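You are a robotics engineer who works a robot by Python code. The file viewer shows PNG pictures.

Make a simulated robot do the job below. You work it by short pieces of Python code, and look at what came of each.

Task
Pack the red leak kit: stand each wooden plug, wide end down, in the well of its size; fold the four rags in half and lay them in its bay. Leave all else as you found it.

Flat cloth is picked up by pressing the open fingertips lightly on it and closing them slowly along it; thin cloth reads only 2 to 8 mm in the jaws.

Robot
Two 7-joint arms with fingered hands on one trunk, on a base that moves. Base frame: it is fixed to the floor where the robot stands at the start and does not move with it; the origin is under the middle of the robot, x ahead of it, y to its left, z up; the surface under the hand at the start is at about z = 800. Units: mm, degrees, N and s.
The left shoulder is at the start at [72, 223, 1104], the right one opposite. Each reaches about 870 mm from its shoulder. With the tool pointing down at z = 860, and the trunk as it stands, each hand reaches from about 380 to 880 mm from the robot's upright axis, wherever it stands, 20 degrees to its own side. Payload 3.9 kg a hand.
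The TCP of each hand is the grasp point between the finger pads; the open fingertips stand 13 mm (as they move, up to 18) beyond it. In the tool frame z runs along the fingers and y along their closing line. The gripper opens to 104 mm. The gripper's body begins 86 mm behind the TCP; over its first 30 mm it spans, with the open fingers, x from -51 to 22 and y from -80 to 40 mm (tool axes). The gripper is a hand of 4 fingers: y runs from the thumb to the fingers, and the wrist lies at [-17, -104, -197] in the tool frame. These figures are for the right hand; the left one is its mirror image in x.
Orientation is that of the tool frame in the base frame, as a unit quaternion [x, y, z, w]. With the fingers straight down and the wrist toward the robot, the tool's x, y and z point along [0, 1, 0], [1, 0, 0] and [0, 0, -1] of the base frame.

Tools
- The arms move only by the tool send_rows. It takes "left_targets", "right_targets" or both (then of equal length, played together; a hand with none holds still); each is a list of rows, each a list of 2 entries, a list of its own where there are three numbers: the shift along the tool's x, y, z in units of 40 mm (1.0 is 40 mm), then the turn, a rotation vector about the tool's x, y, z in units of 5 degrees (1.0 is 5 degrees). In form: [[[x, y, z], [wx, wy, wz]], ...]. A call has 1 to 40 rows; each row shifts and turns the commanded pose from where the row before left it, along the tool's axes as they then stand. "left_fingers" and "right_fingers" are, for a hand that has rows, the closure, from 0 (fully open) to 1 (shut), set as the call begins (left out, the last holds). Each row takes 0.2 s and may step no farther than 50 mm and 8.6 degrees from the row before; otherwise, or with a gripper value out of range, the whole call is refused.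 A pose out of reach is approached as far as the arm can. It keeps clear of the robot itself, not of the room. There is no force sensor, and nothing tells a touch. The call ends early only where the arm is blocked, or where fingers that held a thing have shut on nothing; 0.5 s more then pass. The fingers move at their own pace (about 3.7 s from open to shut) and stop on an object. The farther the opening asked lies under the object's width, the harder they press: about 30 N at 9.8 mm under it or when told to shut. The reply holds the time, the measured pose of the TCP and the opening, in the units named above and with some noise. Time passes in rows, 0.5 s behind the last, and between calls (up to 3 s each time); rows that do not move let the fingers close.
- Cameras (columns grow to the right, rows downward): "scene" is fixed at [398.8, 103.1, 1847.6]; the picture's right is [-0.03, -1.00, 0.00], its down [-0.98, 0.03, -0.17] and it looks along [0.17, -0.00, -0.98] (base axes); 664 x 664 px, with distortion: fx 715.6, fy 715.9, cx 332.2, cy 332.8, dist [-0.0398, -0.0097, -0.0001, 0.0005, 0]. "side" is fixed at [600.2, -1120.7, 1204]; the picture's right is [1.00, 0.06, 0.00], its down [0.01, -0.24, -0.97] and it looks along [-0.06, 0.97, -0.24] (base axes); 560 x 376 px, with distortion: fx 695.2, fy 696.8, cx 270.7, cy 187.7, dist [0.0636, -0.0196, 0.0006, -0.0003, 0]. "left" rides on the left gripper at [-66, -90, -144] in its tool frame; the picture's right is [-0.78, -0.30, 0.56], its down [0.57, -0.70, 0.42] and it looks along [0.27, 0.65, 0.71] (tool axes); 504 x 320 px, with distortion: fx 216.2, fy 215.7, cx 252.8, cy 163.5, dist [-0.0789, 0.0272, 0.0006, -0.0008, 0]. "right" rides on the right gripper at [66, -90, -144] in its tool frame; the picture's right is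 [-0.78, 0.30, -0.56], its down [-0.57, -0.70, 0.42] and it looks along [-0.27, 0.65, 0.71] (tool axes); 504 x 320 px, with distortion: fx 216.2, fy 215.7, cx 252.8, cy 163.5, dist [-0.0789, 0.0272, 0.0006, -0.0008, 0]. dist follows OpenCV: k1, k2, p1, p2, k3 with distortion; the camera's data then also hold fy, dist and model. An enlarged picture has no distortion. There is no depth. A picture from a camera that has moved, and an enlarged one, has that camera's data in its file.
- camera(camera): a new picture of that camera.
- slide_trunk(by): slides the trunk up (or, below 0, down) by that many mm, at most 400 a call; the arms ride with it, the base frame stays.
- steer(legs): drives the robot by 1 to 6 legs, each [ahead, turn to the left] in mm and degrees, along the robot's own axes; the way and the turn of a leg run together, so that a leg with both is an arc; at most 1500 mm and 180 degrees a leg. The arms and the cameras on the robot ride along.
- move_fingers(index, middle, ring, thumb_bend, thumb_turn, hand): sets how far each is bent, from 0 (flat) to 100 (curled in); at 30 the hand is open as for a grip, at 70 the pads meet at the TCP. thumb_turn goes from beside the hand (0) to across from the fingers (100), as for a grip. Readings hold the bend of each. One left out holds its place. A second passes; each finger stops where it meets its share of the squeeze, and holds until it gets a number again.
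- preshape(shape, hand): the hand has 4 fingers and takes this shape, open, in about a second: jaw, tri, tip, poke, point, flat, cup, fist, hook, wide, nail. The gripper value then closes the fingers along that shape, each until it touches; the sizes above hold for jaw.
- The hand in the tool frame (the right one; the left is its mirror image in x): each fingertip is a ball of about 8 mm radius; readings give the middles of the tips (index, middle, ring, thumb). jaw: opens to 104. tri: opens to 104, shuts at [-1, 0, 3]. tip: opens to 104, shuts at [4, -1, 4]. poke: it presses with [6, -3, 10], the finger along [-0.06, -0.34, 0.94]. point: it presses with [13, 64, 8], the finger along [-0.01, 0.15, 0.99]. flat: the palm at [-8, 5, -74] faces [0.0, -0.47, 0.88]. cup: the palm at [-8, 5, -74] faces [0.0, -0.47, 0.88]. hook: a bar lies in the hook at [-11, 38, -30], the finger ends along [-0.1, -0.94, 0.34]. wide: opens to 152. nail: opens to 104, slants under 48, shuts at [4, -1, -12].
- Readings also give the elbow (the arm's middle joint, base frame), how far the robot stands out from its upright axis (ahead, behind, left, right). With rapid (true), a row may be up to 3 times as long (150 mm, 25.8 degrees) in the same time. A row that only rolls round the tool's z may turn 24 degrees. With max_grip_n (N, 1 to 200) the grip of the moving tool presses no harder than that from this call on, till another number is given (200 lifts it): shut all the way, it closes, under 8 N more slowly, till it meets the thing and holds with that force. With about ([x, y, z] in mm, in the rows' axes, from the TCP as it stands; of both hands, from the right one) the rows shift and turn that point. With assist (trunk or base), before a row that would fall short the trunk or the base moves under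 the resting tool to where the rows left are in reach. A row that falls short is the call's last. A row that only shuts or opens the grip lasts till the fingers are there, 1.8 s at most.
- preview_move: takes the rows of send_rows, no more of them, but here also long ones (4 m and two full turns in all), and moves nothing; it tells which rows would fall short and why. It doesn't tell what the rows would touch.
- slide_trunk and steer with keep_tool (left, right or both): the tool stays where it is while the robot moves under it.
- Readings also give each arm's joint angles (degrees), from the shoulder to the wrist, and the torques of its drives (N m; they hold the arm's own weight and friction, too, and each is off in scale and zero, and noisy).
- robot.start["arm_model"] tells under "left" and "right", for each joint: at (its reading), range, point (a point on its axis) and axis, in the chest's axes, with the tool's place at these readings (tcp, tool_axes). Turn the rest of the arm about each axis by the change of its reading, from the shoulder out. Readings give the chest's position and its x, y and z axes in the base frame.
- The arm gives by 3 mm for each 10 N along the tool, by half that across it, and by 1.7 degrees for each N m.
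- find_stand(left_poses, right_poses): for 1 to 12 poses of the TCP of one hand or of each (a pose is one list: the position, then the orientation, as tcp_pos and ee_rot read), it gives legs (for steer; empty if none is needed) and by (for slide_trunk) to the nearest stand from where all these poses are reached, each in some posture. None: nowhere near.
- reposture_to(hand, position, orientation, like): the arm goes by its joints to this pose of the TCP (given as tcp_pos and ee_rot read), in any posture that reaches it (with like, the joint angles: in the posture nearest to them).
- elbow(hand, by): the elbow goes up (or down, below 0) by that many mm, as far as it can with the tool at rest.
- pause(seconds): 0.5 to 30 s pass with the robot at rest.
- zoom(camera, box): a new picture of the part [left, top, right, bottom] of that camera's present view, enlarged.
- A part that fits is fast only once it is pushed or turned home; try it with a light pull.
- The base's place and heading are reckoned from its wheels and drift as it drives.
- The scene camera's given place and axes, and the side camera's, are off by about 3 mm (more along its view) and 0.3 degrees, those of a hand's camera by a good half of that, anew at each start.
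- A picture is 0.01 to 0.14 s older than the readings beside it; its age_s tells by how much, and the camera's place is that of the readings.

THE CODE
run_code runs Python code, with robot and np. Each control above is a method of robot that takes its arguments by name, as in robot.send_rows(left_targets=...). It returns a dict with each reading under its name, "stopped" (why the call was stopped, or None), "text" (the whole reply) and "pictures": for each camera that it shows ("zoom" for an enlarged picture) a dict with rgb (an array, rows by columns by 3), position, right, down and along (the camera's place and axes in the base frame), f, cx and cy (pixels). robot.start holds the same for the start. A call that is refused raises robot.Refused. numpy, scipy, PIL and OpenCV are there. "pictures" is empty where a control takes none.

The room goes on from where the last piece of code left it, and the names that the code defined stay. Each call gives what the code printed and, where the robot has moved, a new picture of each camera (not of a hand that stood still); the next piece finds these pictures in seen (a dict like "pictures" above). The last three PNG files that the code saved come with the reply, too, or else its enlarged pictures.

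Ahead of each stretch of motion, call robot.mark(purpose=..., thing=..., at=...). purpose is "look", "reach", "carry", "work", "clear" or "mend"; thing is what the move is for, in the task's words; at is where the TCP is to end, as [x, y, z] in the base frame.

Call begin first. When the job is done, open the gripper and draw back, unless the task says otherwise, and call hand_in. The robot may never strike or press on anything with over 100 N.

Request:
begin()

```text
The code runs in /workdir/runs/start0.
t: 0.0
left_tcp_pos: [478.1, 373.4, 1020.1]
left_ee_rot: [0.708, 0.706, -0.005, -0.001]
left_finger_gap: 103.6
left_shape: jaw
left_bend: [30.0, 30.0, 30.0, 30.0, 98.0]
left_fingertips: [[-11.7, 59.0, 3.0], [11.2, 60.8, 3.7], [36.0, 59.9, -0.4], [0.1, -60.4, 1.5]]
left_joint angles: [4.2, 67.7, 22.4, 131.7, 67.8, -93.9, 31.6]
left_joint torques: [5.7, 12.68, 6.99, 1.22, -0.66, 0.45, 0.04]
left_elbow: [112.1, 494.0, 1006.9]
right_tcp_pos: [602.2, -82.6, 985.8]
right_ee_rot: [0.707, 0.707, -0.004, 0.001]
right_finger_gap: 103.7
right_shape: jaw
right_bend: [30.0, 30.0, 30.0, 30.0, 98.0]
right_fingertips: [[12.0, 60.2, 3.6], [-10.7, 59.6, 4.2], [-34.8, 59.0, 0.0], [-0.3, -59.8, 0.9]]
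right_joint angles: [68.6, 52.2, -43.5, 96.9, -124.2, 88.1, -130.1]
right_joint torques: [17.52, 5.55, 6.82, 0.72, 0.06, -0.85, 0.19]
right_elbow: [327.9, -383.0, 1093.0]
trunk travel left (down, up): [-557.0, 383.0]
robot x, y, heading: [-1.7, 0.1, -0.2]
stands out: [680.0, 240.0, 570.0, 460.0]
chest position: [0.3, -0.0, 1104.0]
chest axes: [[1.0, 0.0, -0.0002], [0.0, 1.0, -0.0001], [0.0002, 0.0001, 1.0]]
at 0 s; pictures: scene, right, left, side
```

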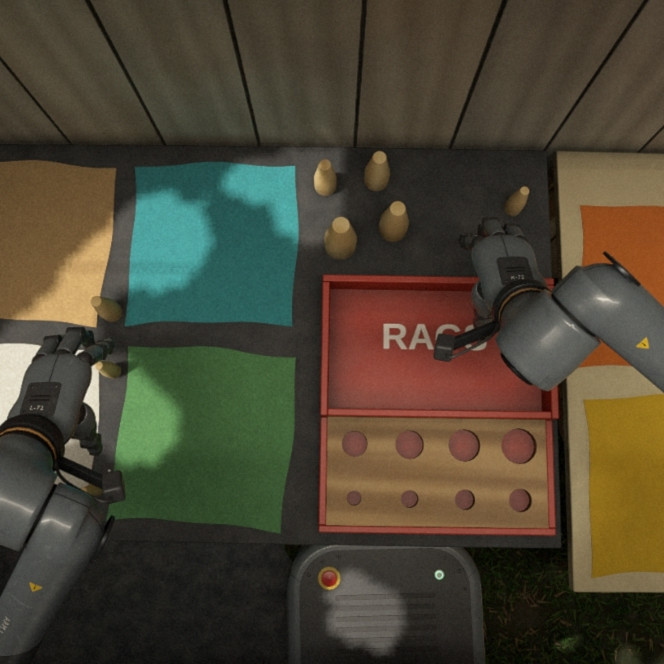

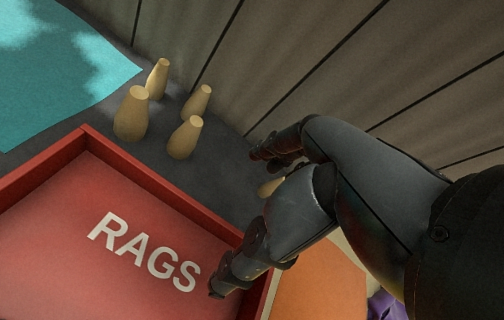

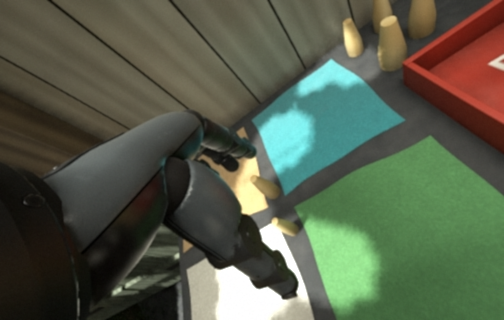

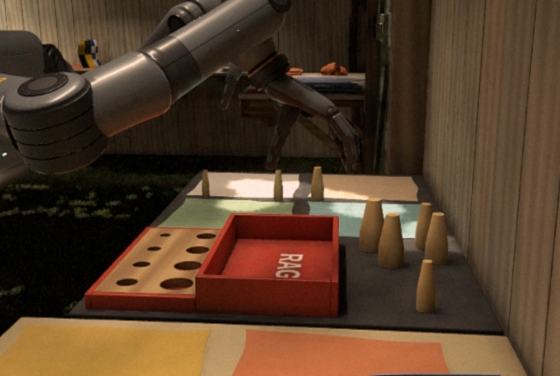

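```python
import numpy as np, cv2
from PIL import Image
print(robot.start.keys())
print(robot.start['arm_model'])
for k,v in robot.start['pictures'].items():
    print(k,{a:(b if a!='rgb' else b.shape) for a,b in v.items()})
z1=robot.zoom(camera='scene',box=[300,130,570,400])
z2=robot.zoom(camera='scene',box=[300,380,570,560])
z3=robot.zoom(camera='scene',box=[0,140,330,560])
print(z1['text'])
print({a:(b if a!='rgb' else b.shape) for a,b in z1['pictures']['zoom'].items()})
```

```text
dict_keys(['stopped', 'text', 't', 'left_tcp_pos', 'left_ee_rot', 'left_finger_gap', 'left_shape', 'left_bend', 'left_fingertips', 'left_joint angles', 'left_joint torques', 'left_elbow', 'right_tcp_pos', 'right_ee_rot', 'right_finger_gap', 'right_shape', 'right_bend', 'right_fingertips', 'right_joint angles', 'right_joint torques', 'right_elbow', 'trunk travel left (down, up)', 'robot x, y, heading', 'stands out', 'chest position', 'chest axes', 'pictures', 'arm_model'])
{'left': {'at': [4.18, 67.73, 22.39, 131.74, 67.81, -93.88, 31.63], 'range': [[-66.0, 170.0], [-23.0, 147.0], [-147.0, 147.0], [2.0, 144.0], [-164.0, 164.0], [-115.0, 115.0], [-172.0, 172.0]], 'point': [[69.8, 153.4, 0.1], [71.3, 222.9, 0.2], [75.3, 303.2, -32.6], [111.6, 494.1, -96.6], [200.4, 460.1, -35.4], [375.1, 391.4, 113.8], [407.8, 391.1, 69.6]], 'axis': [[0.0, -0.9553, -0.2956], [0.9973, -0.0215, 0.0698], [-0.0464, -0.9249, 0.3773], [0.4321, -0.3591, -0.8272], [-0.6412, 0.5227, -0.5618], [-0.424, -0.8516, -0.3083], [-0.5948, 0.0051, 0.8039]], 'slides': [False, False, False, False, False, False, False], 'tcp': [477.8, 373.5, -83.6], 'tool_axes': [[0.0028, 1.0, -0.0043], [1.0, -0.0028, -0.0087], [-0.0087, -0.0043, -1.0]]}, 'right': {'at': [68.63, 52.21, -43.46, 96.93, -124.18, 88.05, -130.09], 'range': [[-66.0, 170.0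], [-23.0, 147.0], [-147.0, 147.0], [2.0, 144.0], [-164.0, 164.0], [-115.0, 115.0], [-172.0, 172.0]], 'point': [[69.8, -153.6, 0.1], [88.9, -219.3, 12.5], [155.1, -274.5, 2.5], [328.3, -382.6, -10.7], [411.5, -315.3, 25.7], [497.9, -98.0, 79.1], [530.9, -98.3, 35.1]], 'axis': [[0.0, -0.9554, 0.2954], [-0.3643, -0.2751, -0.8897], [0.7627, -0.6364, -0.1155], [-0.1374, -0.3339, 0.9325], [0.5354, 0.767, 0.3535], [-0.6122, 0.6408, -0.4632], [0.5997, -0.0055, -0.8002]], 'slides': [False, False, False, False, False, False, False], 'tcp': [601.8, -82.6, -117.8], 'tool_axes': [[-0.0001, 1.0, -0.0069], [1.0, 0.0, -0.0027], [-0.0027, -0.0069, -1.0]]}}
scene {'position': array([ 398.8,  103.1, 1847.6]), 'right': array([-0.0268, -0.9996,  0.    ]), 'down': array([-0.9844,  0.0264, -0.1738]), 'along': array([ 0.1738, -0.0047, -0.9848]), 'f': 715.6, 'cx': 332.2, 'cy': 332.8, 'fy': 715.9, 'dist': array([-0.0398, -0.0097, -0.0001,  0.0005,  0.    ]), 'model': 'radial', 'age_s': 0.062, 'rgb': (664, 664, 3)}
right {'position': array([ 512.9,  -15.6, 1129.8]), 'right': array([ 0.2978, -0.7722,  0.5612]), 'down': array([-0.7027, -0.5752, -0.4188]), 'along': array([ 0.6462, -0.2697, -0.714 ]), 'f': 216.2, 'cx': 252.8, 'cy': 163.5, 'fy': 215.7, 'dist': array([-0.0789,  0.0272,  0.0006, -0.0008,  0.    ]), 'model': 'radial', 'age_s': 0.043, 'rgb': (320, 504, 3)}
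left {'position': array([ 388.1,  308.2, 1165.3]), 'right': array([-0.3036, -0.7769, -0.5515]), 'down': array([-0.7032,  0.5732, -0.4206]), 'along': array([ 0.6428,  0.2602, -0.7204]), 'f': 216.2, 'cx': 252.8, 'cy': 163.5, 'fy': 215.7, 'dist': array([-0.0789,  0.0272,  0.0006, -0.0008,  0.    ]), 'model': 'radial', 'age_s': 0.042, 'rgb': (320, 504, 3)}
side {'position': array([  600.2, -1120.7,  1204. ]), 'right': array([0.9984, 0.0572, 0.    ]), 'down': array([ 0.0135, -0.2356, -0.9717]), 'along': array([-0.0556,  0.9702, -0.236 ]), 'f': 695.2, 'cx': 270.7, 'cy': 187.7, 'fy': 696.8, 'dist': array([ 0.0636, -0.0196,  0.0006, -0.0003,  0.    ]), 'model': 'radial', 'age_s': 0.111, 'rgb': (376, 560, 3)}
2.44 times; it has an f, cx and cy of its own
{'position': array([ 398.8,  103.1, 1847.6]), 'right': array([-0.0268, -0.9996,  0.    ]), 'down': array([-0.9844,  0.0264, -0.1738]), 'along': array([ 0.1738, -0.0047, -0.9848]), 'f': 1747.5, 'cx': 78.9, 'cy': 498.9, 'age_s': 0.062, 'rgb': (664, 664, 3)}
at 0 s; pictures: 002_zoom.png, 003_zoom.png, 004_zoom.png
```

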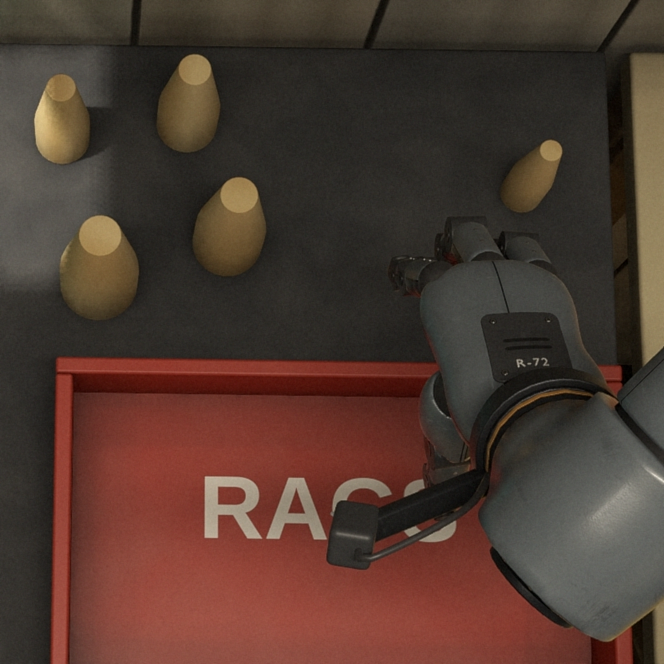

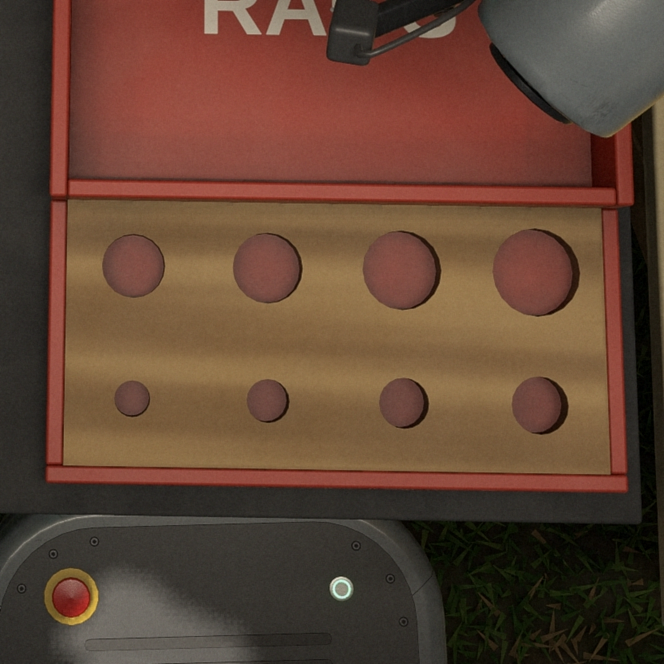

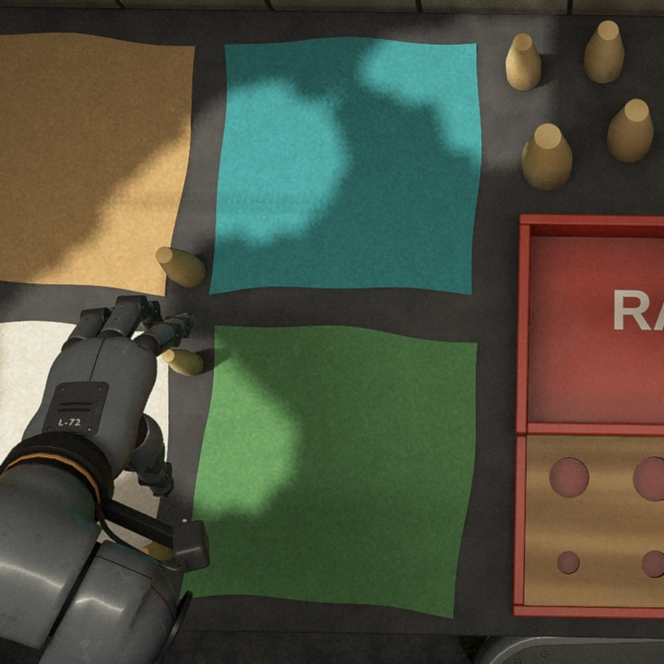

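```python
s1=robot.zoom(camera='side',box=[340,180,480,330])['pictures']['zoom']
s2=robot.zoom(camera='side',box=[70,190,360,335])['pictures']['zoom']
s3=robot.zoom(camera='side',box=[180,140,350,240])['pictures']['zoom']
for s in (s1,s2,s3): print({a:(b if a!='rgb' else b.shape) for a,b in s.items()})
```

```text
{'position': array([  600.2, -1120.7,  1204. ]), 'right': array([0.9984, 0.0572, 0.    ]), 'down': array([ 0.0135, -0.2356, -0.9717]), 'along': array([-0.0556,  0.9702, -0.236 ]), 'f': 1750.0, 'cx': -69.0, 'cy': 19.3, 'age_s': 0.111, 'rgb': (375, 560, 3)}
{'position': array([  600.2, -1120.7,  1204. ]), 'right': array([0.9984, 0.0572, 0.    ]), 'down': array([ 0.0135, -0.2356, -0.9717]), 'along': array([-0.0556,  0.9702, -0.236 ]), 'f': 1347.7, 'cx': 386.9, 'cy': 43.5, 'age_s': 0.111, 'rgb': (375, 560, 3)}
{'position': array([  600.2, -1120.7,  1204. ]), 'right': array([0.9984, 0.0572, 0.    ]), 'down': array([ 0.0135, -0.2356, -0.9717]), 'along': array([-0.0556,  0.9702, -0.236 ]), 'f': 2292.2, 'cx': 298.7, 'cy': 180.1, 'age_s': 0.111, 'rgb': (375, 560, 3)}
at 0 s; pictures: 005_zoom.png, 006_zoom.png, 007_zoom.png
```

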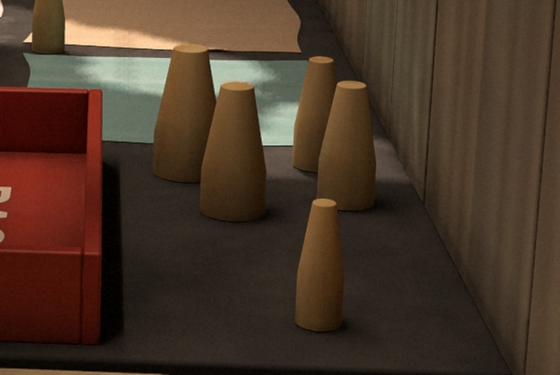

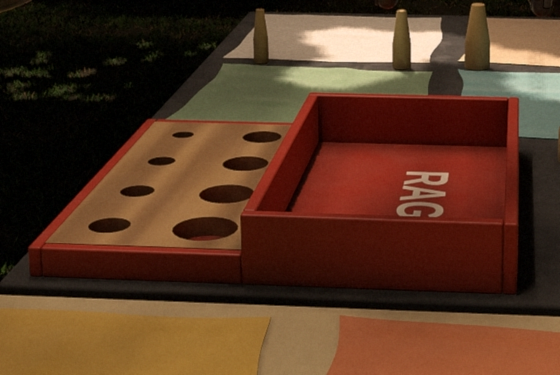

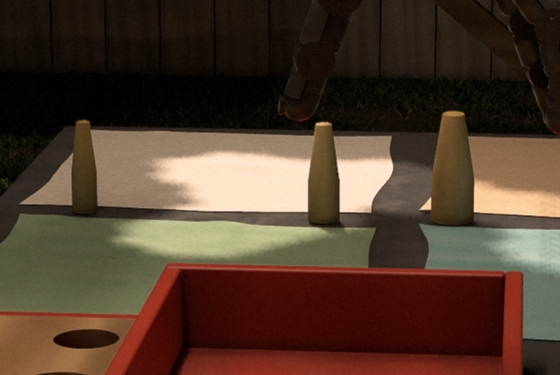

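```python
from scipy.spatial.transform import Rotation as Rot
def ray(c,u,v):
    f=c['f']; fy=c.get('fy',f)
    if 'dist' in c and c['dist'] is not None:
        K=np.array([[f,0,c['cx']],[0,fy,c['cy']],[0,0,1.]])
        p=cv2.undistortPointsIter(np.array([[[u,v]]],float),K,np.array(c['dist'],float),None,None,(3,50,1e-9))[0,0]
        x,y=p
    else:
        x=(u-c['cx'])/f; y=(v-c['cy'])/fy
    d=x*np.array(c['right'])+y*np.array(c['down'])+np.array(c['along'])
    return np.array(c['position'],float),d/np.linalg.norm(d)
def onz(c,u,v,z):
    o,d=ray(c,u,v); return o+d*(z-o[2])/d[2]
def proj(c,P):
    P=np.atleast_2d(np.array(P,float))-np.array(c['position'])
    X=P@np.array(c['right']);Y=P@np.array(c['down']);Z=P@np.array(c['along'])
    x=X/Z;y=Y/Z
    if 'dist' in c and c['dist'] is not None:
        k1,k2,p1,p2,k3=c['dist'];r2=x*x+y*y;g=1+k1*r2+k2*r2**2+k3*r2**3
        x,y=x*g+2*p1*x*y+p2*(r2+2*x*x), y*g+p1*(r2+2*y*y)+2*p2*x*y
    return np.stack([c['f']*x+c['cx'],c.get('fy',c['f'])*y+c['cy']],1)
def tri(*obs):
    A=np.zeros((3,3));b=np.zeros(3);R=[]
    for c,u,v in obs:
        o,d=ray(c,u,v);M=np.eye(3)-np.outer(d,d);A+=M;b+=M@o;R.append((M,o))
    p=np.linalg.solve(A,b)
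    return p,[round(float(np.linalg.norm(M@(p-o))),1) for M,o in R]
S0=robot.start['pictures']
Z1=z1['pictures']['zoom'];Z2=z2['pictures']['zoom'];Z3=z3['pictures']['zoom']
np.set_printoptions(precision=1,suppress=True)
tops={'A':((Z1,100,235),(s1,190,48)),'B':((Z1,239,195),(s1,237,86)),'C':((Z1,195,70),(s1,351,85)),'D':((Z1,61,88),(s1,321,60)),'E':((Z1,550,151),(s1,324,202)),
 'F':((Z3,164,254),(s3,454,113)),'G':((Z3,169,355),(s3,323,123))}
for k,o in tops.items(): print(k,*tri(*o))
# wells
w_sc=[(133,265),(267,267),(401,270),(536,272),(132,398),(268,401),(404,403),(540,405)]
w_sd=[(262,137),(245,163),(228,194),(205,229),(183,135),(162,161),(138,191),(109,225)]
for a,b in zip(w_sc,w_sd): print(*tri((Z2,*a),(s2,*b)))
print('box corners', tri((Z1,57,358),(s2,518,98)), tri((Z2,47,481),(s2,147,119)), tri((Z2,627,491),(s2,29,248)),tri((Z2,633,205),(s2,241,216)))
a=robot.zoom(camera='scene',box=[305,145,420,265])['pictures']['zoom']
b=robot.zoom(camera='scene',box=[60,280,170,390])['pictures']['zoom']
c_=robot.zoom(camera='scene',box=[50,430,160,540])['pictures']['zoom']
ZA,ZB,ZC=a,b,c_
```

```text
A [716.6  82.5 893.8] [2.5, 2.5]
B [740.4   1.9 889.1] [2.2, 2.2]
C [818.9  24.  885. ] [2.3, 2.3]
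D [811.5 102.5 881.2] [2.2, 2.2]
E [ 768.2 -182.8  874.4] [1.8, 1.8]
F [621.4 426.2 877.4] [2.9, 2.9]
G [531.6 421.3 870.2] [3.0, 3.0]
[417.6  70.7 823.1] [2.2, 2.2]
[414.2  -6.9 823.7] [2.3, 2.3]
[411.5 -84.4 823.1] [1.2, 1.2]
[ 407.8 -162.6  823.2] [1.7, 1.7]
[342.5  73.6 822.6] [2.1, 2.1]
[339.2  -4.  823. ] [1.5, 1.5]
[336.2 -81.8 823.1] [1.4, 1.4]
[ 332.7 -159.5  823.4] [1.7, 1.7]
box corners (array([655.9, 108.9, 854.3]), [2.2, 2.2]) (array([297.3, 123.3, 822.4]), [2.6, 2.6]) (array([ 284.3, -205.7,  822.2]), [1.2, 1.2]) (array([ 443.9, -212.3,  853.5]), [1.2, 1.2])
at 0 s; pictures: 008_zoom.png, 009_zoom.png, 010_zoom.png
```

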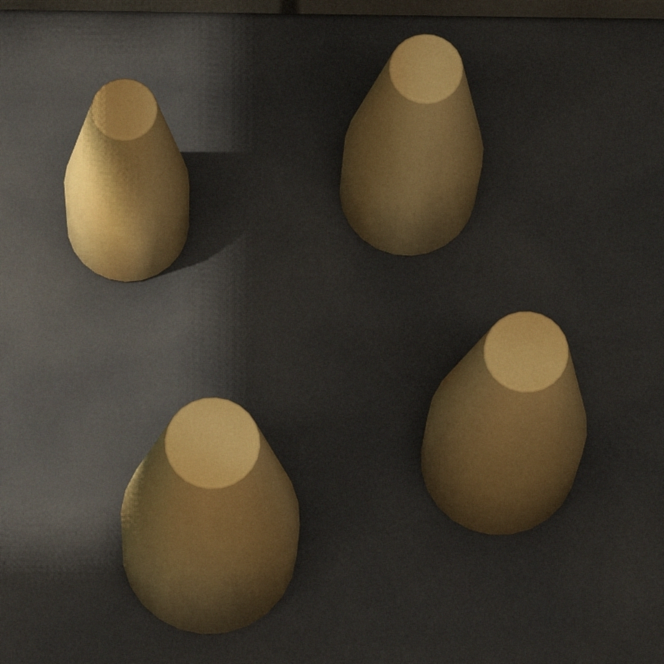

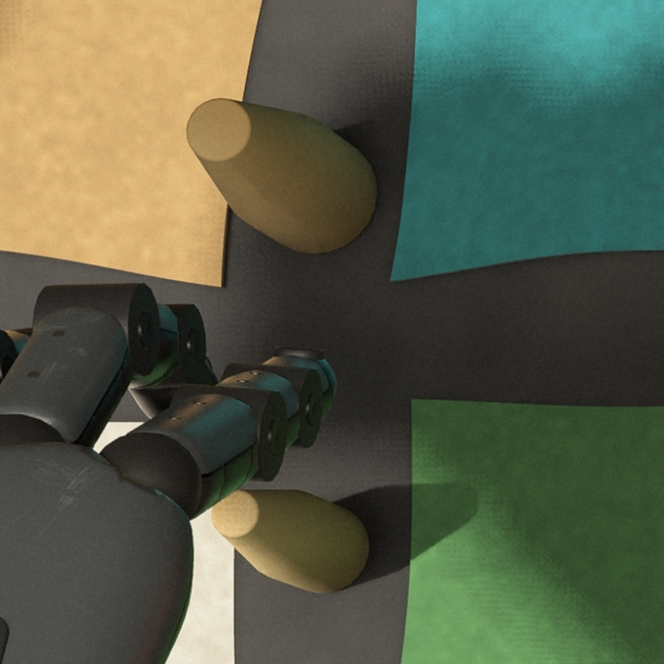

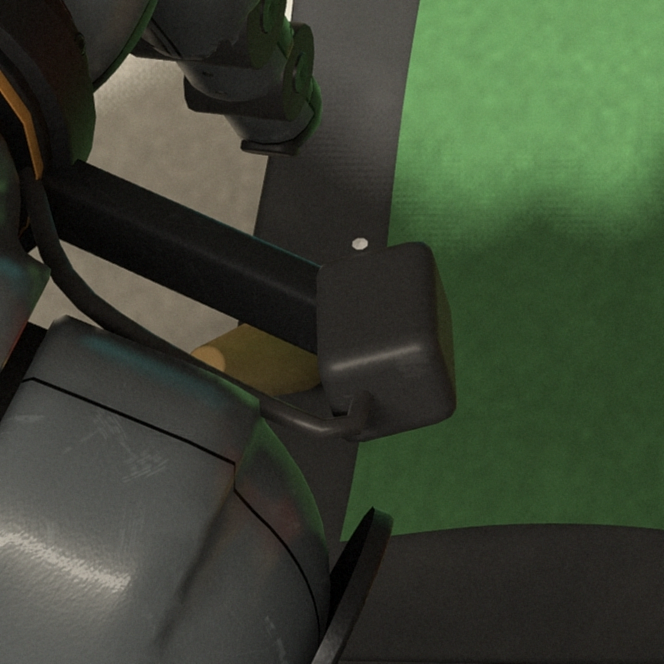

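```python
def dia(c,u0,v0,u1,v1,z): return np.linalg.norm(onz(c,u0,v0,z)-onz(c,u1,v1,z))
print('base dia',{ 'A':dia(ZA,122,540,299,540,815),'B':dia(ZA,422,450,586,450,815),'C':dia(ZA,341,180,482,180,815),'D':dia(ZA,65,205,189,205,815)})
print('top dia',{ 'A':dia(ZA,166,443,259,443,894),'B':dia(ZA,484,352,568,352,889),'C':dia(ZA,390,69,463,69,885),'D':dia(ZA,92,110,157,110,881),'F':dia(ZB,188,130,251,130,877),'G':dia(ZB,212,513,258,513,870),'E':dia(Z1,539,151,562,151,874)})
def sd(c,u0,u1,v,P):
    d=(np.array(P)-c['position'])@c['along']; return (u1-u0)*d/c['f']
print('side', sd(s1,296,345,300,[768,-183,810]), sd(s3,431,474,200,[621,426,810]), sd(s3,308,340,200,[531,421,810]), sd(s3,72,97,200,[333,430,810]),sd(s1,200,266,190,[740,2,810]),sd(s1,317,376,190,[819,24,810]))
for k,(l,r,v) in enumerate([(102,165,265),(233,302,267),(362,441,270),(493,580,272),(114,150,398),(247,289,401),(379,429,403),(512,568,405)]):
    print(k,dia(Z2,l,v,r,v,823))
print('H',tri((ZC,208,360),(s3,83,122)))
# base points for table height
for n,(c,u,v) in {'E':(s1,320,324),'B':(s1,233,210),'A':(s1,185,173),'C':(s1,346,203),'F':(s3,452,221),'G':(s3,324,221),'H':(s3,85,212)}.items():
    o,d=ray(c,u,v); Y={'E':-182.8,'B':1.9,'A':82.5,'C':24,'F':426,'G':421,'H':430}[n]; print(n,o+d*(Y-o[1])/d[1])
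for n,pts in {'cyan':[(225,44),(476,43),(471,293),(209,294)],'green':[(216,326),(478,343),(453,617),(183,597)],'tan':[(195,46),(164,295)]}.items():
    print(n,[onz(Z3,*p,801) for p in pts])
print('table',[onz(S0['scene'],*p,800) for p in [(548,153),(560,548),(130,541),(0,145)]])
print('bay inner',[onz(Z1,*p,853) for p in [(73,375),(600,381)]],[onz(Z2,*p,853) for p in [(68,180),(616,188)]])
l=robot.zoom(camera='left',box=[150,100,400,320])['pictures']['zoom']
r=robot.zoom(camera='right',box=[80,40,330,240])['pictures']['zoom']
```

```text
base dia {'A': np.float64(48.15784382948927), 'B': np.float64(44.805499868616295), 'C': np.float64(39.006107016844034), 'D': np.float64(34.26335720600666)}
top dia {'A': np.float64(23.471690555668857), 'B': np.float64(21.400981095086316), 'C': np.float64(18.923462414540207), 'D': np.float64(16.887268309692807), 'F': np.float64(14.695295245060683), 'G': np.float64(10.6371107680501), 'E': np.float64(13.485245845506748)}
side 27.81550408 29.872935162725764 22.233157455719397 17.584956155658322 44.29371860571428 40.16742453714286
0 36.54359849171732
1 40.01606624640771
2 45.80197840196925
3 50.4302338961402
4 20.61230586630397
5 24.040685222917
6 28.61430657152076
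7 32.04180217257877
H (array([362.5, 439.3, 864.5]), [3.2, 3.2])
E [ 768.2 -182.8  800.5]
B [739.2   1.9 801.9]
A [713.9  82.5 800.3]
C [818.1  24.  800.6]
F [618.4 426.  800. ]
G [529.5 421.  799.9]
H [360.7 430.  801.6]
cyan [array([854.2, 398. , 801. ]), array([848.6, 148.8, 801. ]), array([596.2, 158.1, 801. ]), array([601.9, 407.9, 801. ])]
green [array([570.8, 400.5, 801. ]), array([547.8, 152.3, 801. ]), array([297.6, 179.5, 801. ]), array([321.8, 424.9, 801. ])]
tan [array([852.9, 427.7, 801. ]), array([602.1, 450.8, 801. ])]
table [array([ 860.2, -247.2,  800. ]), array([ 264.4, -217.3,  800. ]), array([290.6, 394. , 800. ]), array([898.8, 614.9, 800. ])]
bay inner [array([648. ,  99.8, 853. ]), array([ 636.2, -208.2,  853. ])] [array([467.8, 107.3, 853. ]), array([ 454.9, -203.3,  853. ])]
at 0 s; pictures: 011_zoom.png, 012_zoom.png
```

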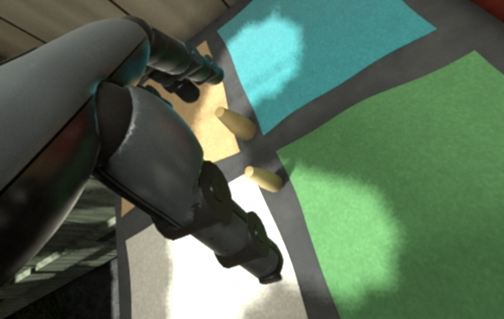

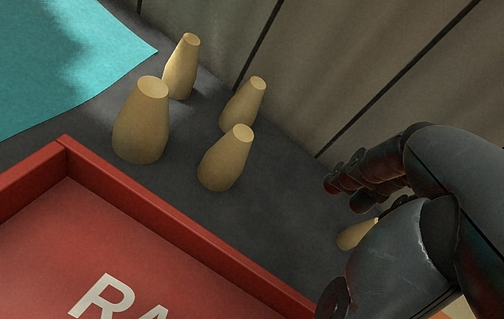

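```python
h=robot.zoom(camera='side',box=[190,20,400,190])['pictures']['zoom']
im=h['rgb'].astype(float);im=np.clip((im/255)**0.55*255,0,255).astype(np.uint8).copy()
def frame(p,q): return np.array(p,float),Rot.from_quat(q).as_matrix()
p,R=frame(robot.start['left_tcp_pos'],robot.start['left_ee_rot'])
for y in range(-100,101,20):
    for z in range(-160,21,20):
        u,v=proj(h,p+R@np.array([0,y,z]))[0]; cv2.circle(im,(int(round(u)),int(round(v))),2 if (y==0 or z==0) else 1,(0,255,0) if (y==0 or z==0) else (255,255,0),-1)
Image.fromarray(im).resize((1120,750)).save('h.png')
w=robot.zoom(camera='scene',box=[450,110,600,260])['pictures']['zoom']
Image.fromarray(np.clip((w['rgb']/255)**0.6*255,0,255).astype(np.uint8)).save('w.png')
w2=robot.zoom(camera='side',box=[380,150,560,376])['pictures']['zoom']
Image.fromarray(np.clip((w2['rgb']/255)**0.6*255,0,255).astype(np.uint8)).resize((1120,750)).save('w2.png')
print([onz(S0['scene'],*p,800) for p in [(258,146),(356,148),(452,150),(165,145),(70,143)]])
```

```text
[array([883.2, 206.2, 800. ]), array([875.5,  53.1, 800. ]), array([868.5, -96.7, 800. ]), array([889.4, 352.1, 800. ]), array([897.9, 502.7, 800. ])]
at 0 s; pictures: h.png, w.png, w2.png
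```

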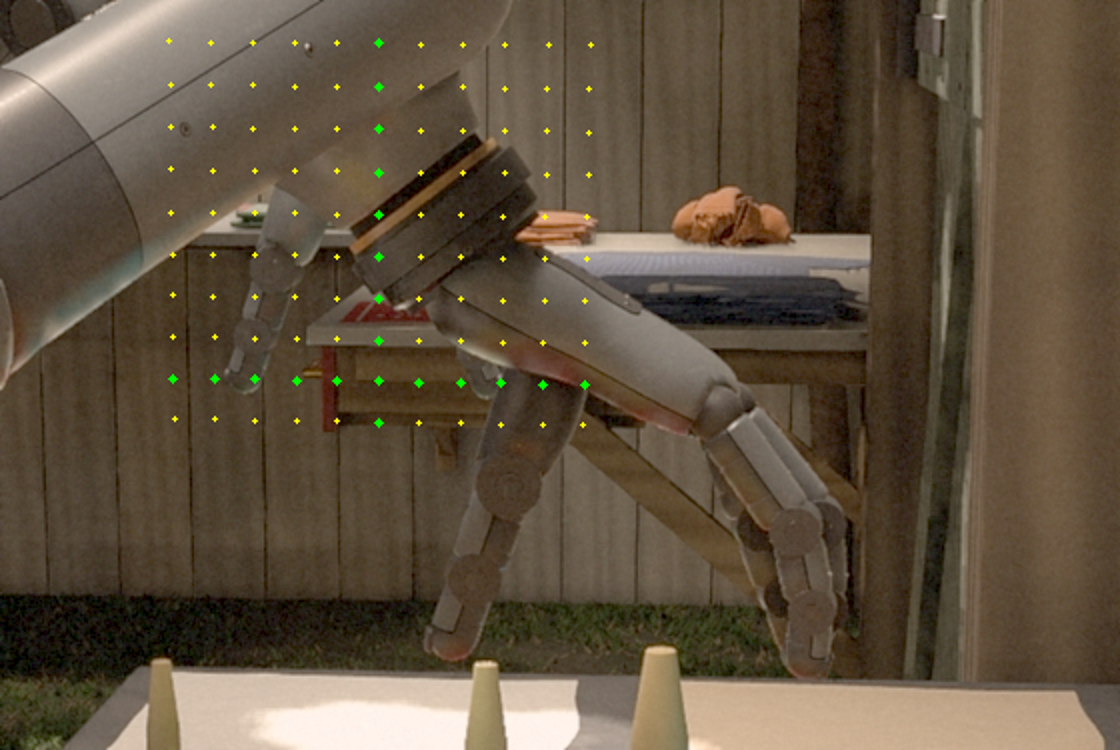

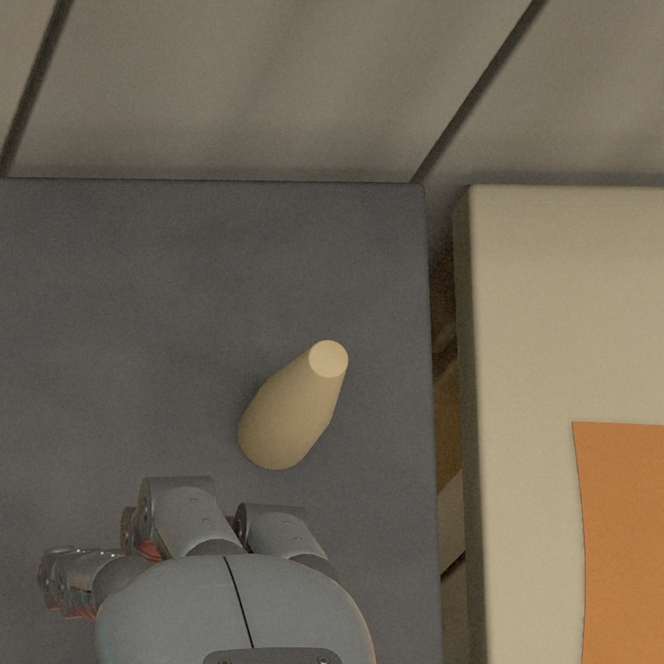

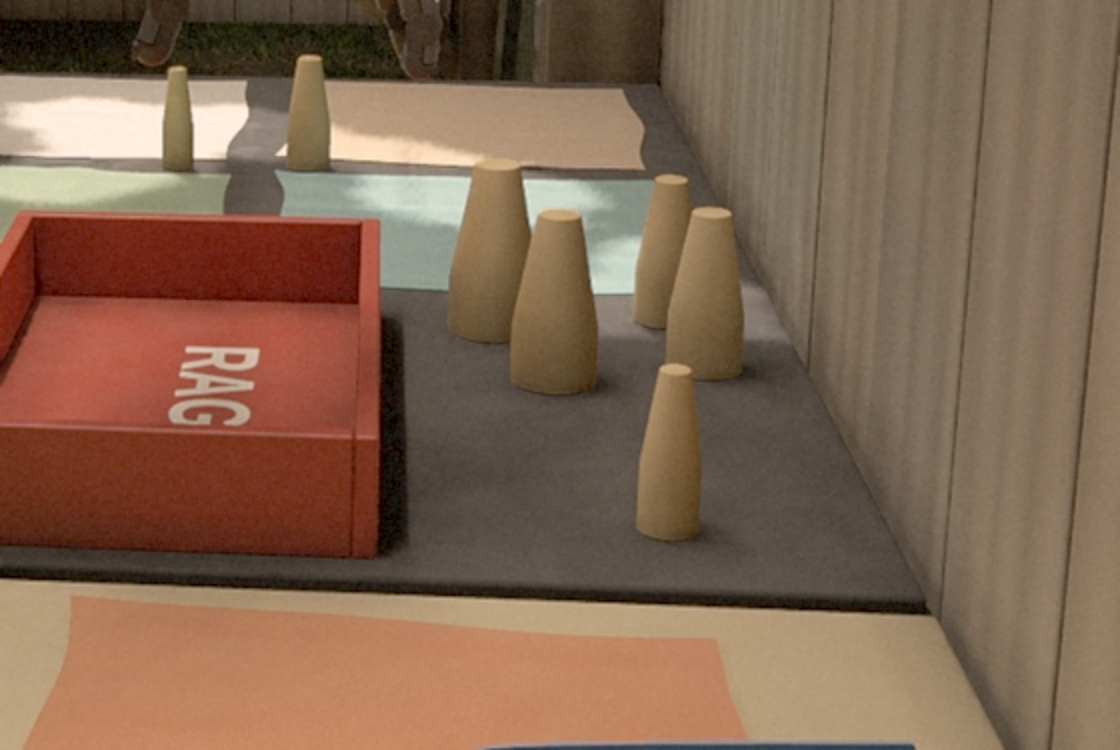

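```python
im=h['rgb'].astype(float);im=np.clip((im/255)**0.55*255,0,255).astype(np.uint8)
im=np.array(Image.fromarray(im).resize((1120,750)))
p,R=frame(robot.start['right_tcp_pos'],robot.start['right_ee_rot'])
for y in range(-140,101,20):
    for z in range(-200,21,20):
        u,v=proj(h,p+R@np.array([0,y,z]))[0]*2+0.5; cv2.circle(im,(int(round(u)),int(round(v))),3 if (y==0 or z==0) else 2,(0,255,0) if (y==0 or z==0) else (255,255,0),-1)
for t in robot.start['right_fingertips']:
    u,v=proj(h,p+R@np.array(t))[0]*2+0.5; cv2.circle(im,(int(round(u)),int(round(v))),3,(255,0,0),-1)
Image.fromarray(im).save('h.png')
# wall grooves
def line2(c,u,v):
    o,d=ray(c,u,v);return o[:2],d[:2]/np.linalg.norm(d[:2])
def inter(a,b):
    t=np.linalg.solve(np.stack([a[1],-b[1]],1),b[0]-a[0]);return a[0]+t[0]*a[1]
for sc in [(415,180),(5,172)]:
    for sdp in [(1060,650),(948,500),(815,300)]:
        print(sc,sdp,inter(line2(w,*sc),line2(w2,sdp[0]/2,sdp[1]/2)))
AM=robot.start['arm_model']
def fk(hand,q):
    m=AM[hand];Rm=np.eye(3);t=np.zeros(3);pts=[]
    for i in range(7):
        a=np.array(m['axis'][i]);a/=np.linalg.norm(a);pt=np.array(m['point'][i])
        pts.append(Rm@pt+t)
        Ri=Rot.from_rotvec(a*np.radians(q[i]-m['at'][i])).as_matrix()
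        t=t+Rm@(pt-Ri@pt);Rm=Rm@Ri
    return Rm@np.array(m['tcp'])+t, Rm@np.array(m['tool_axes']).T, np.array(pts)
print(fk('right',AM['right']['at']))
print(fk('left',AM['left']['at']))
```

```text
(415, 180) (1060, 650) [ 904.8 -270.8]
(415, 180) (948, 500) [ 865.9 -242. ]
(415, 180) (815, 300) [ 817.  -205.9]
(5, 172) (1060, 650) [ 955.3 -130. ]
(5, 172) (948, 500) [ 906.  -109.4]
(5, 172) (815, 300) [845.9 -84.2]
(array([ 601.8,  -82.6, -117.8]), array([[-0.,  1., -0.],
       [ 1.,  0., -0.],
       [-0., -0., -1.]]), array([[  69.8, -153.6,    0.1],
       [  88.9, -219.3,   12.5],
       [ 155.1, -274.5,    2.5],
       [ 328.3, -382.6,  -10.7],
       [ 411.5, -315.3,   25.7],
       [ 497.9,  -98. ,   79.1],
       [ 530.9,  -98.3,   35.1]]))
(array([477.8, 373.5, -83.6]), array([[ 0.,  1., -0.],
       [ 1., -0., -0.],
       [-0., -0., -1.]]), array([[ 69.8, 153.4,   0.1],
       [ 71.3, 222.9,   0.2],
       [ 75.3, 303.2, -32.6],
       [111.6, 494.1, -96.6],
       [200.4, 460.1, -35.4],
       [375.1, 391.4, 113.8],
       [407.8, 391.1,  69.6]]))
at 0 s; pictures: h.png
```

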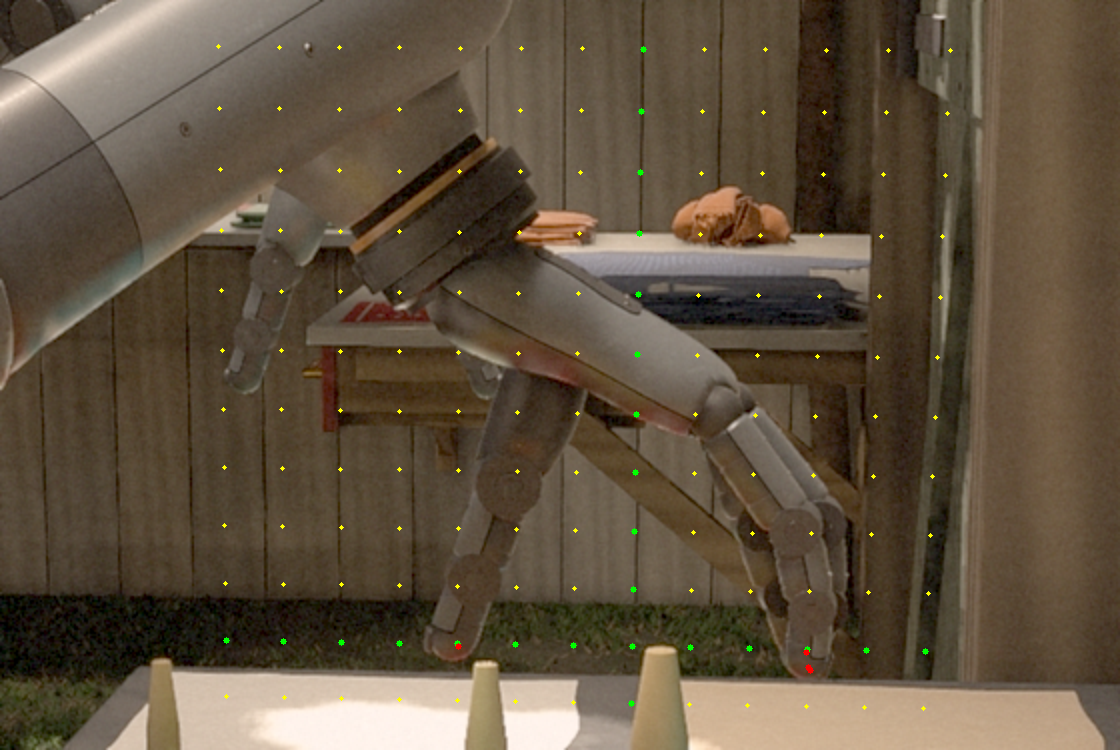

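```python
from scipy.optimize import least_squares
R0=np.array([[0,1,0],[1,0,0],[0,0,-1.]]).T
def ori(yaw=0,pitch=0,roll=0):
    # pitch>0: fingers point forward (away from wrist); yaw about vertical
    return Rot.from_euler('z',yaw,degrees=True).as_matrix()@Rot.from_euler('y',-pitch,degrees=True).as_matrix()@Rot.from_euler('x',roll,degrees=True).as_matrix()@R0
def ik(hand,P,Rm,base=(0,0,0),cz=1104,q0=None,w=0.02):
    Rb=Rot.from_euler('z',base[2],degrees=True).as_matrix()
    Pc=Rb.T@(np.array(P,float)-np.array([base[0],base[1],cz]));Rc=Rb.T@Rm
    rg=np.array(AM[hand]['range']);q0=np.array(AM[hand]['at'] if q0 is None else q0,float)
    mid=rg.mean(1);half=(rg[:,1]-rg[:,0])/2
    def f(q):
        p,R,_=fk(hand,q)
        return np.r_[p-Pc,200*Rot.from_matrix(R@Rc.T).as_rotvec(),w*(q-q0)*0.1,1.0*((q-mid)/half)**6]
    s=least_squares(f,np.clip(q0,rg[:,0]+3,rg[:,1]-3),bounds=(rg[:,0]+2,rg[:,1]-2),max_nfev=60)
    e=f(s.x);_,_,pts=fk(hand,s.x)
    return round(float(np.linalg.norm(e[:6])),1),np.round(s.x),np.round(Rb@pts[3]+np.array([base[0],base[1],cz]))
PL={'A':(715.5,82.5,894,48.2),'B':(739.5,1.9,889,44.3),'C':(818,24,885,39.5),'D':(810.5,102.5,881,34.5),'E':(768,-182.8,874,26.5),'F':(620,426,877,30),'G':(530,421,870,22),'H':(361,439,865,18)}
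WL={'D':(417.6,70.7,36.5),'C':(414.2,-6.9,41),'B':(411.5,-84.4,45.8),'A':(407.8,-162.6,50.4),'H':(342.5,73.6,20.4),'G':(339.2,-4,24),'E':(336.2,-81.8,28.6),'F':(332.7,-159.5,32)}
for hand,k,yaws in [('left','H',[0,-30,-60]),('left','G',[0,-30]),('left','F',[0,-30]),('right','E',[0,20]),('right','A',[0,30]),('right','B',[0,30]),('left','D',[0,-15]),('left','C',[0,-15]),('right','C',[0,15])]:
    for pit in (0,12):
      for y in yaws: print(hand,k,'pick',y,pit,*ik(hand,[PL[k][0],PL[k][1],PL[k][2]-25],ori(y,pit)))
for hand,k,yaws in [('left','H',[0,-45,-80]),('left','G',[0,-45,-80]),('left','F',[-45,-80]),('right','E',[0,45,80]),('right','F',[0,45,80]),('right','A',[0,45]),('left','D',[0,-45])]:
      for y in yaws: print(hand,k,'place',y,*ik(hand,[WL[k][0],WL[k][1],PL[k][2]-20],ori(y,0)))
```

```text
left H pick 0 0 0.0 [-28.  30.  31. 141.  47. -83.  -0.] [-48. 372. 882.]
left H pick -30 0 0.0 [-32.  45.  37. 132.  78. -79. -26.] [-52. 432. 940.]
left H pick -60 0 0.0 [-31.  61.  35. 120. 102. -82. -55.] [-22. 478. 997.]
left H pick 0 12 0.1 [  19.  -17.   61.  142.   18. -108.  -50.] [172. 155. 839.]
left H pick -30 12 0.0 [-30.  32.  42. 132.  82. -79. -37.] [-57. 384. 895.]
left H pick -60 12 0.0 [-30.  55.  38. 115. 110. -83. -62.] [-30. 464. 972.]
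left G pick 0 0 0.0 [ -3.  56.   6. 117.  48. -72.  20.] [ 88. 466. 946.]
left G pick -30 0 0.0 [  0.  64.   7. 108.  77. -69. -17.] [101. 483. 979.]
left G pick 0 12 0.0 [ -8.  41.  12. 122.  37. -65.  11.] [ 60. 418. 889.]
left G pick -30 12 0.0 [ -6.  54.  16. 111.  78. -64. -25.] [ 73. 462. 939.]
left F pick 0 0 0.0 [ 18.  61. -11.  99.  52. -67.  20.] [171. 467. 980.]
left F pick -30 0 0.0 [ 24.  61.  -9.  88.  76. -69. -21.] [191. 464. 991.]
left F pick 0 12 0.0 [  8.  54.  -2. 105.  42. -57.  19.] [136. 454. 939.]
left F pick -30 12 0.0 [ 15.  55.   3.  92.  77. -64. -27.] [163. 455. 954.]
right E pick 0 0 0.0 [  81.   45.  -84.   49.  -96.   46. -154.] [ 357. -334. 1115.]
right E pick 20 0 27.4 [  80.   49.  -86.   55.  -90.   39. -170.] [ 347. -354. 1117.]
right E pick 0 12 0.0 [  82.   52.  -89.   63. -114.   35. -133.] [ 343. -361. 1129.]
right E pick 20 12 14.0 [  77.   55.  -87.   61.  -90.   25. -170.] [ 332. -379. 1114.]
right A pick 0 0 0.0 [  91.   16.  -81.   41. -112.   59. -129.] [ 379. -180. 1121.]
right A pick 30 0 1.4 [  87.   21.  -82.   42.  -90.   46. -170.] [ 381. -212. 1112.]
right A pick 0 12 0.0 [  96.   21.  -92.   56. -121.   53. -108.] [ 379. -197. 1147.]
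right A pick 30 12 0.0 [  91.   29.  -94.   57.  -95.   29. -154.] [ 379. -246. 1137.]
right B pick 0 0 0.0 [  86.   26.  -79.   47. -112.   56. -134.] [ 380. -237. 1116.]
right B pick 30 0 15.3 [  85.   32.  -84.   50.  -90.   43. -170.] [ 376. -268. 1116.]
right B pick 0 12 0.0 [  94.   31.  -95.   61. -119.   47. -111.] [ 378. -251. 1152.]
right B pick 30 12 0.4 [  83.   38.  -86.   58.  -90.   29. -170.] [ 369. -299. 1112.]
left D pick 0 0 0.0 [ 73.  19. -55.  41.  45. -58.  38.] [ 372.  227. 1048.]
left D pick -15 0 0.0 [ 74.  22. -56.  40.  60. -53.  18.] [ 373.  236. 1058.]
left D pick 0 12 0.0 [ 66.  29. -61.  60.  32. -51.  56.] [ 357.  282. 1024.]
left D pick -15 12 0.0 [ 66.  32. -60.  61.  46. -43.  35.] [ 355.  298. 1031.]
left C pick 0 0 5.5 [  90.    6. -100.   21.   90.  -46.   42.] [ 369.  138. 1092.]
left C pick -15 0 6.2 [ 88.   9. -88.  21.  90. -44.  19.] [ 372.  150. 1092.]
left C pick 0 12 0.0 [ 73.  17. -67.  47.  34. -50.  59.] [ 370.  213. 1041.]
left C pick -15 12 0.0 [ 72.  21. -65.  49.  46. -42.  39.] [ 370.  234. 1043.]
right C pick 0 0 23.3 [  85.    3.  -15.    7. -162.   48. -159.] [ 370. -141. 1103.]
right C pick 15 0 28.2 [  87.   10.  -83.   13.  -89.   41. -170.] [ 374. -160. 1093.]
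right C pick 0 12 0.2 [  85.    4.  -47.    9. -141.   41. -149.] [ 367. -135. 1093.]
right C pick 15 12 2.9 [  85.   13.  -84.   17.  -90.   32. -170.] [ 375. -173. 1086.]
left H place 0 0.0 [-32. -14. -55. 142. -47. -89.  12.] [-51. 121. 858.]
left H place -45 21.8 [ -17.  -21.  -35.  142.  -13. -108.  -33.] [ 25. 102. 843.]
left H place -80 18.7 [   1.    8.  -19.  142.   45. -113.  -31.] [102. 254. 817.]
left G place 0 0.0 [-18. -10. -63. 133. -48. -99.  29.] [  1. 145. 832.]
left G place -45 0.0 [ -15.  -10.  -50.  142.  -13. -101.  -14.] [ 17. 148. 828.]
left G place -80 0.0 [   2.    5.  -35.  142.   31. -109.  -24.] [107. 229. 816.]
left F place -45 0.0 [ 62.  24. -80. 131.  29. -84.  71.] [348. 262. 991.]
left F place -80 0.0 [ 52.  25. -67. 128.  47. -73.  23.] [321. 283. 953.]
right E place 0 7.4 [ 163.   14. -133.  142. -118.   28.  -18.] [ 177.  -95. 1389.]
right E place 45 6.5 [  11.   62.  -19.  142. -120.   72. -166.] [ 143. -470.  968.]
right E place 80 31.6 [ 131.   68. -145.  138.  -99.    5. -170.] [ 250. -383. 1305.]
right F place 0 45.9 [  20.   75.  -21.  142. -123.   86. -120.] [ 158. -493. 1037.]
right F place 45 3.7 [ -38.  109.   24.  141.  -96.   30. -170.] [  91. -498. 1193.]
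right F place 80 66.8 [ 127.   83. -145.  142. -111.   18. -170.] [ 207. -441. 1270.]
right A place 0 0.0 [  30.   81.  -29.  141. -127.   78. -114.] [ 172. -497. 1080.]
right A place 45 9.8 [ 129.   95. -145.  132.  -92.   23. -170.] [ 161. -471. 1247.]
left D place 0 0.0 [   5.    8.  -42.  137.  -17. -107.   37.] [119. 244. 818.]
left D place -45 0.0 [   4.    9.  -25.  141.   20. -103.   -4.] [120. 254. 819.]
at 0 s; pictures: none, as the robot has not moved
```

```python
import copy
from scipy.ndimage import map_coordinates, gaussian_filter
def zoom_at(cam,P,half,base=None):
    c=base if base is not None else robot.camera(camera=cam)['pictures'][cam]
    u,v=proj(c,P)[0];H,W=c['rgb'].shape[:2]
    hw=half;hh=half*H/W
    u=np.clip(u,hw,W-hw);v=np.clip(v,hh,H-hh)
    return robot.zoom(camera=cam,box=[int(round(u-hw)),int(round(v-hh)),int(round(u+hw)),int(round(v+hh))])['pictures']['zoom']
def prep(c,s=1.0):
    if '_lg' not in c: c['_lg']=np.stack([gaussian_filter(np.log(c['rgb'][...,i].astype(float)+12),s) for i in range(3)],-1)
    return c['_lg']
def edges(c,uv,n,rng,thr=0.02):
    L=prep(c);H,W=L.shape[:2];ts=np.arange(-rng,rng+0.01,0.5)
    X=uv[:,None,0]+n[:,None,0]*ts;Y=uv[:,None,1]+n[:,None,1]*ts
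    tg=np.stack([-n[:,1],n[:,0]],1)
    V=0
    for k in (-1.5,0,1.5):
        V=V+np.stack([map_coordinates(L[...,i],[Y+k*tg[:,1:2],X+k*tg[:,0:1]],order=1,mode='nearest') for i in range(3)],-1)/3
    G=np.linalg.norm(V[:,2:]-V[:,:-2],axis=2);tt=ts[1:-1]
    Gw=G*np.exp(-0.5*(tt/(0.9*rng))**2)
    j=np.clip(Gw.argmax(1),1,len(tt)-2);i=np.arange(len(uv))
    a,b,d=G[i,j-1],G[i,j],G[i,j+1];off=np.clip(0.5*(a-d)/np.minimum(a-2*b+d,-1e-9),-1,1)*0.5
    t=tt[j]+off
    ok=(b>thr)&(uv[:,0]>4)&(uv[:,0]<W-5)&(uv[:,1]>4)&(uv[:,1]<H-5)&(np.abs(t)<rng-1)
    return uv+n*t[:,None],ok
def circ_pts(c,ctr,r,N=48,ax=np.array([0,0,1.])):
    e1=np.cross(ax,[0,1,0]);e1/=np.linalg.norm(e1);e2=np.cross(ax,e1)
    a=np.linspace(0,2*np.pi,N,endpoint=False)
    P=np.array(ctr)+r*(np.outer(np.cos(a),e1)+np.outer(np.sin(a),e2));T=np.outer(-np.sin(a),e1)+np.outer(np.cos(a),e2)
    uv=proj(c,P);t=proj(c,P+0.1*T)-uv;t/=np.linalg.norm(t,axis=1)[:,None]
    return uv,np.stack([t[:,1],-t[:,0]],1)
def plug_pts(c,b,ax,r,h,rt,hc,parts='bcst'):
    # outline of plug: base centre b, axis ax
    b=np.array(b,float);ax=np.array(ax,float);ax=ax/np.linalg.norm(ax);o=np.array(c['position'])-b
    oz=o@ax;e1=o-oz*ax;D=np.linalg.norm(e1);e1/=D;e2=np.cross(ax,e1)
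    P=[];T=[];lab=[]
    def pt(a,rr,z): return b+ax*z+rr*(np.cos(a)*e1+np.sin(a)*e2)
    a0=np.arccos(min(r/D,1))
    if 'b' in parts:
        for a in np.linspace(-a0,a0,26)[1:-1]: P.append(pt(a,r,0));T.append(-np.sin(a)*e1+np.cos(a)*e2);lab.append('b')
    if 'c' in parts:
        for s in(-1,1):
            for z in np.linspace(2,hc-2,8): P.append(pt(s*a0,r,z));T.append(ax);lab.append('c')
    if 's' in parts:
        k=(r-rt)/(h-hc);ca=(r-k*(oz-hc))/D;a1=np.arccos(np.clip(ca,-1,1))
        for s in(-1,1):
            for f in np.linspace(0.12,0.95,10): P.append(pt(s*a1,r+(rt-r)*f,hc+(h-hc)*f));T.append(pt(s*a1,rt,h)-pt(s*a1,r,hc));lab.append('s')
    if 't' in parts:
        for a in np.linspace(0,2*np.pi,20,endpoint=False): P.append(pt(a,rt,h));T.append(-np.sin(a)*e1+np.cos(a)*e2);lab.append('t')
    P=np.array(P);T=np.array(T);T=T/np.linalg.norm(T,axis=1)[:,None]
    uv=proj(c,P);t=proj(c,P+0.1*T)-uv;t/=np.linalg.norm(t,axis=1)[:,None]
    return uv,np.stack([t[:,1],-t[:,0]],1)
def efit(model,x0,rngs=(12,7,4,3),prior=None,thr=0.02):
    # model(x)-> list of (cam,uv,n)
    x=np.array(x0,float)
    for rg in rngs:
        obs=[edges(c,uv,n,rg,thr)+(n,) for c,uv,n in model(x)]
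        def f(y):
            r=[(((uv-e)*n0).sum(1))[ok] for (c,uv,n),(e,ok,n0) in zip(model(y),obs)]
            if prior is not None: r.append(prior(y))
            return np.concatenate(r)
        s=least_squares(f,x,loss='cauchy',f_scale=max(0.7,rg/4),x_scale=1.0,max_nfev=30);x=s.x
    r=f(x);return x,(round(float(np.median(np.abs(r))),2),int((np.abs(r)<1.2).sum()),len(r))
def draw(items,name,scale=1,gamma=0.75,cols=2):
    ims={}
    for c,uv,n in items:
        if id(c) not in ims:
            im=np.clip((c['rgb']/255.)**gamma*255,0,255).astype(np.uint8)
            ims[id(c)]=cv2.resize(im,None,fx=scale,fy=scale,interpolation=cv2.INTER_CUBIC)
        for u,v in uv:
            if abs(u)<5000 and abs(v)<5000: cv2.circle(ims[id(c)],(int(round((u+.5)*scale-.5)),int(round((v+.5)*scale-.5))),1,(0,255,255),-1)
    tile(list(ims.values()),name,cols)
def tile(L,name,cols=2):
    H=max(i.shape[0] for i in L);W=max(i.shape[1] for i in L);cols=min(cols,len(L));rows=(len(L)+cols-1)//cols
    o=np.zeros((rows*H,cols*W,3),np.uint8)
    for k,i in enumerate(L): o[k//cols*H:k//cols*H+i.shape[0],k%cols*W:k%cols*W+i.shape[1]]=i
    Image.fromarray(o).save(name)
WZ={};WS={};WF={}
for k,(x,y,d) in WL.items():
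    WZ[k]=zoom_at('scene',[x,y,823],55,S0['scene']); WS[k]=zoom_at('side',[x,y,823],46,S0['side'])
    m=lambda p:[(WZ[k],*circ_pts(WZ[k],[p[0],p[1],823],p[2]))]
    o=onz(Z2,*w_sc['DCBAHGEF'.index(k)],823)
    p,q=efit(m,[o[0],o[1],d/2],rngs=(8,4,3));WF[k]=p
    print(k,np.round(p*[1,1,2],2).tolist(),q)
draw([(WZ[k],*circ_pts(WZ[k],[*WF[k][:2],823],WF[k][2])) for k in 'HBAF'],'a.png')
draw([(WS[k],*circ_pts(WS[k],[*WF[k][:2],823],WF[k][2])) for k in 'HBAF'],'b.png')
```

```text
D [419.34, 70.95, 36.35] (0.24, 48, 48)
C [416.01, -6.75, 40.3] (0.26, 48, 48)
B [412.73, -84.45, 45.25] (0.31, 48, 48)
A [409.37, -162.26, 50.23] (0.28, 48, 48)
H [344.24, 74.2, 20.39] (0.15, 48, 48)
G [340.79, -3.53, 24.38] (0.15, 48, 48)
E [337.44, -81.26, 28.34] (0.16, 48, 48)
F [334.15, -159.03, 32.3] (0.2, 48, 48)
at 0 s; pictures: a.png, b.png
```

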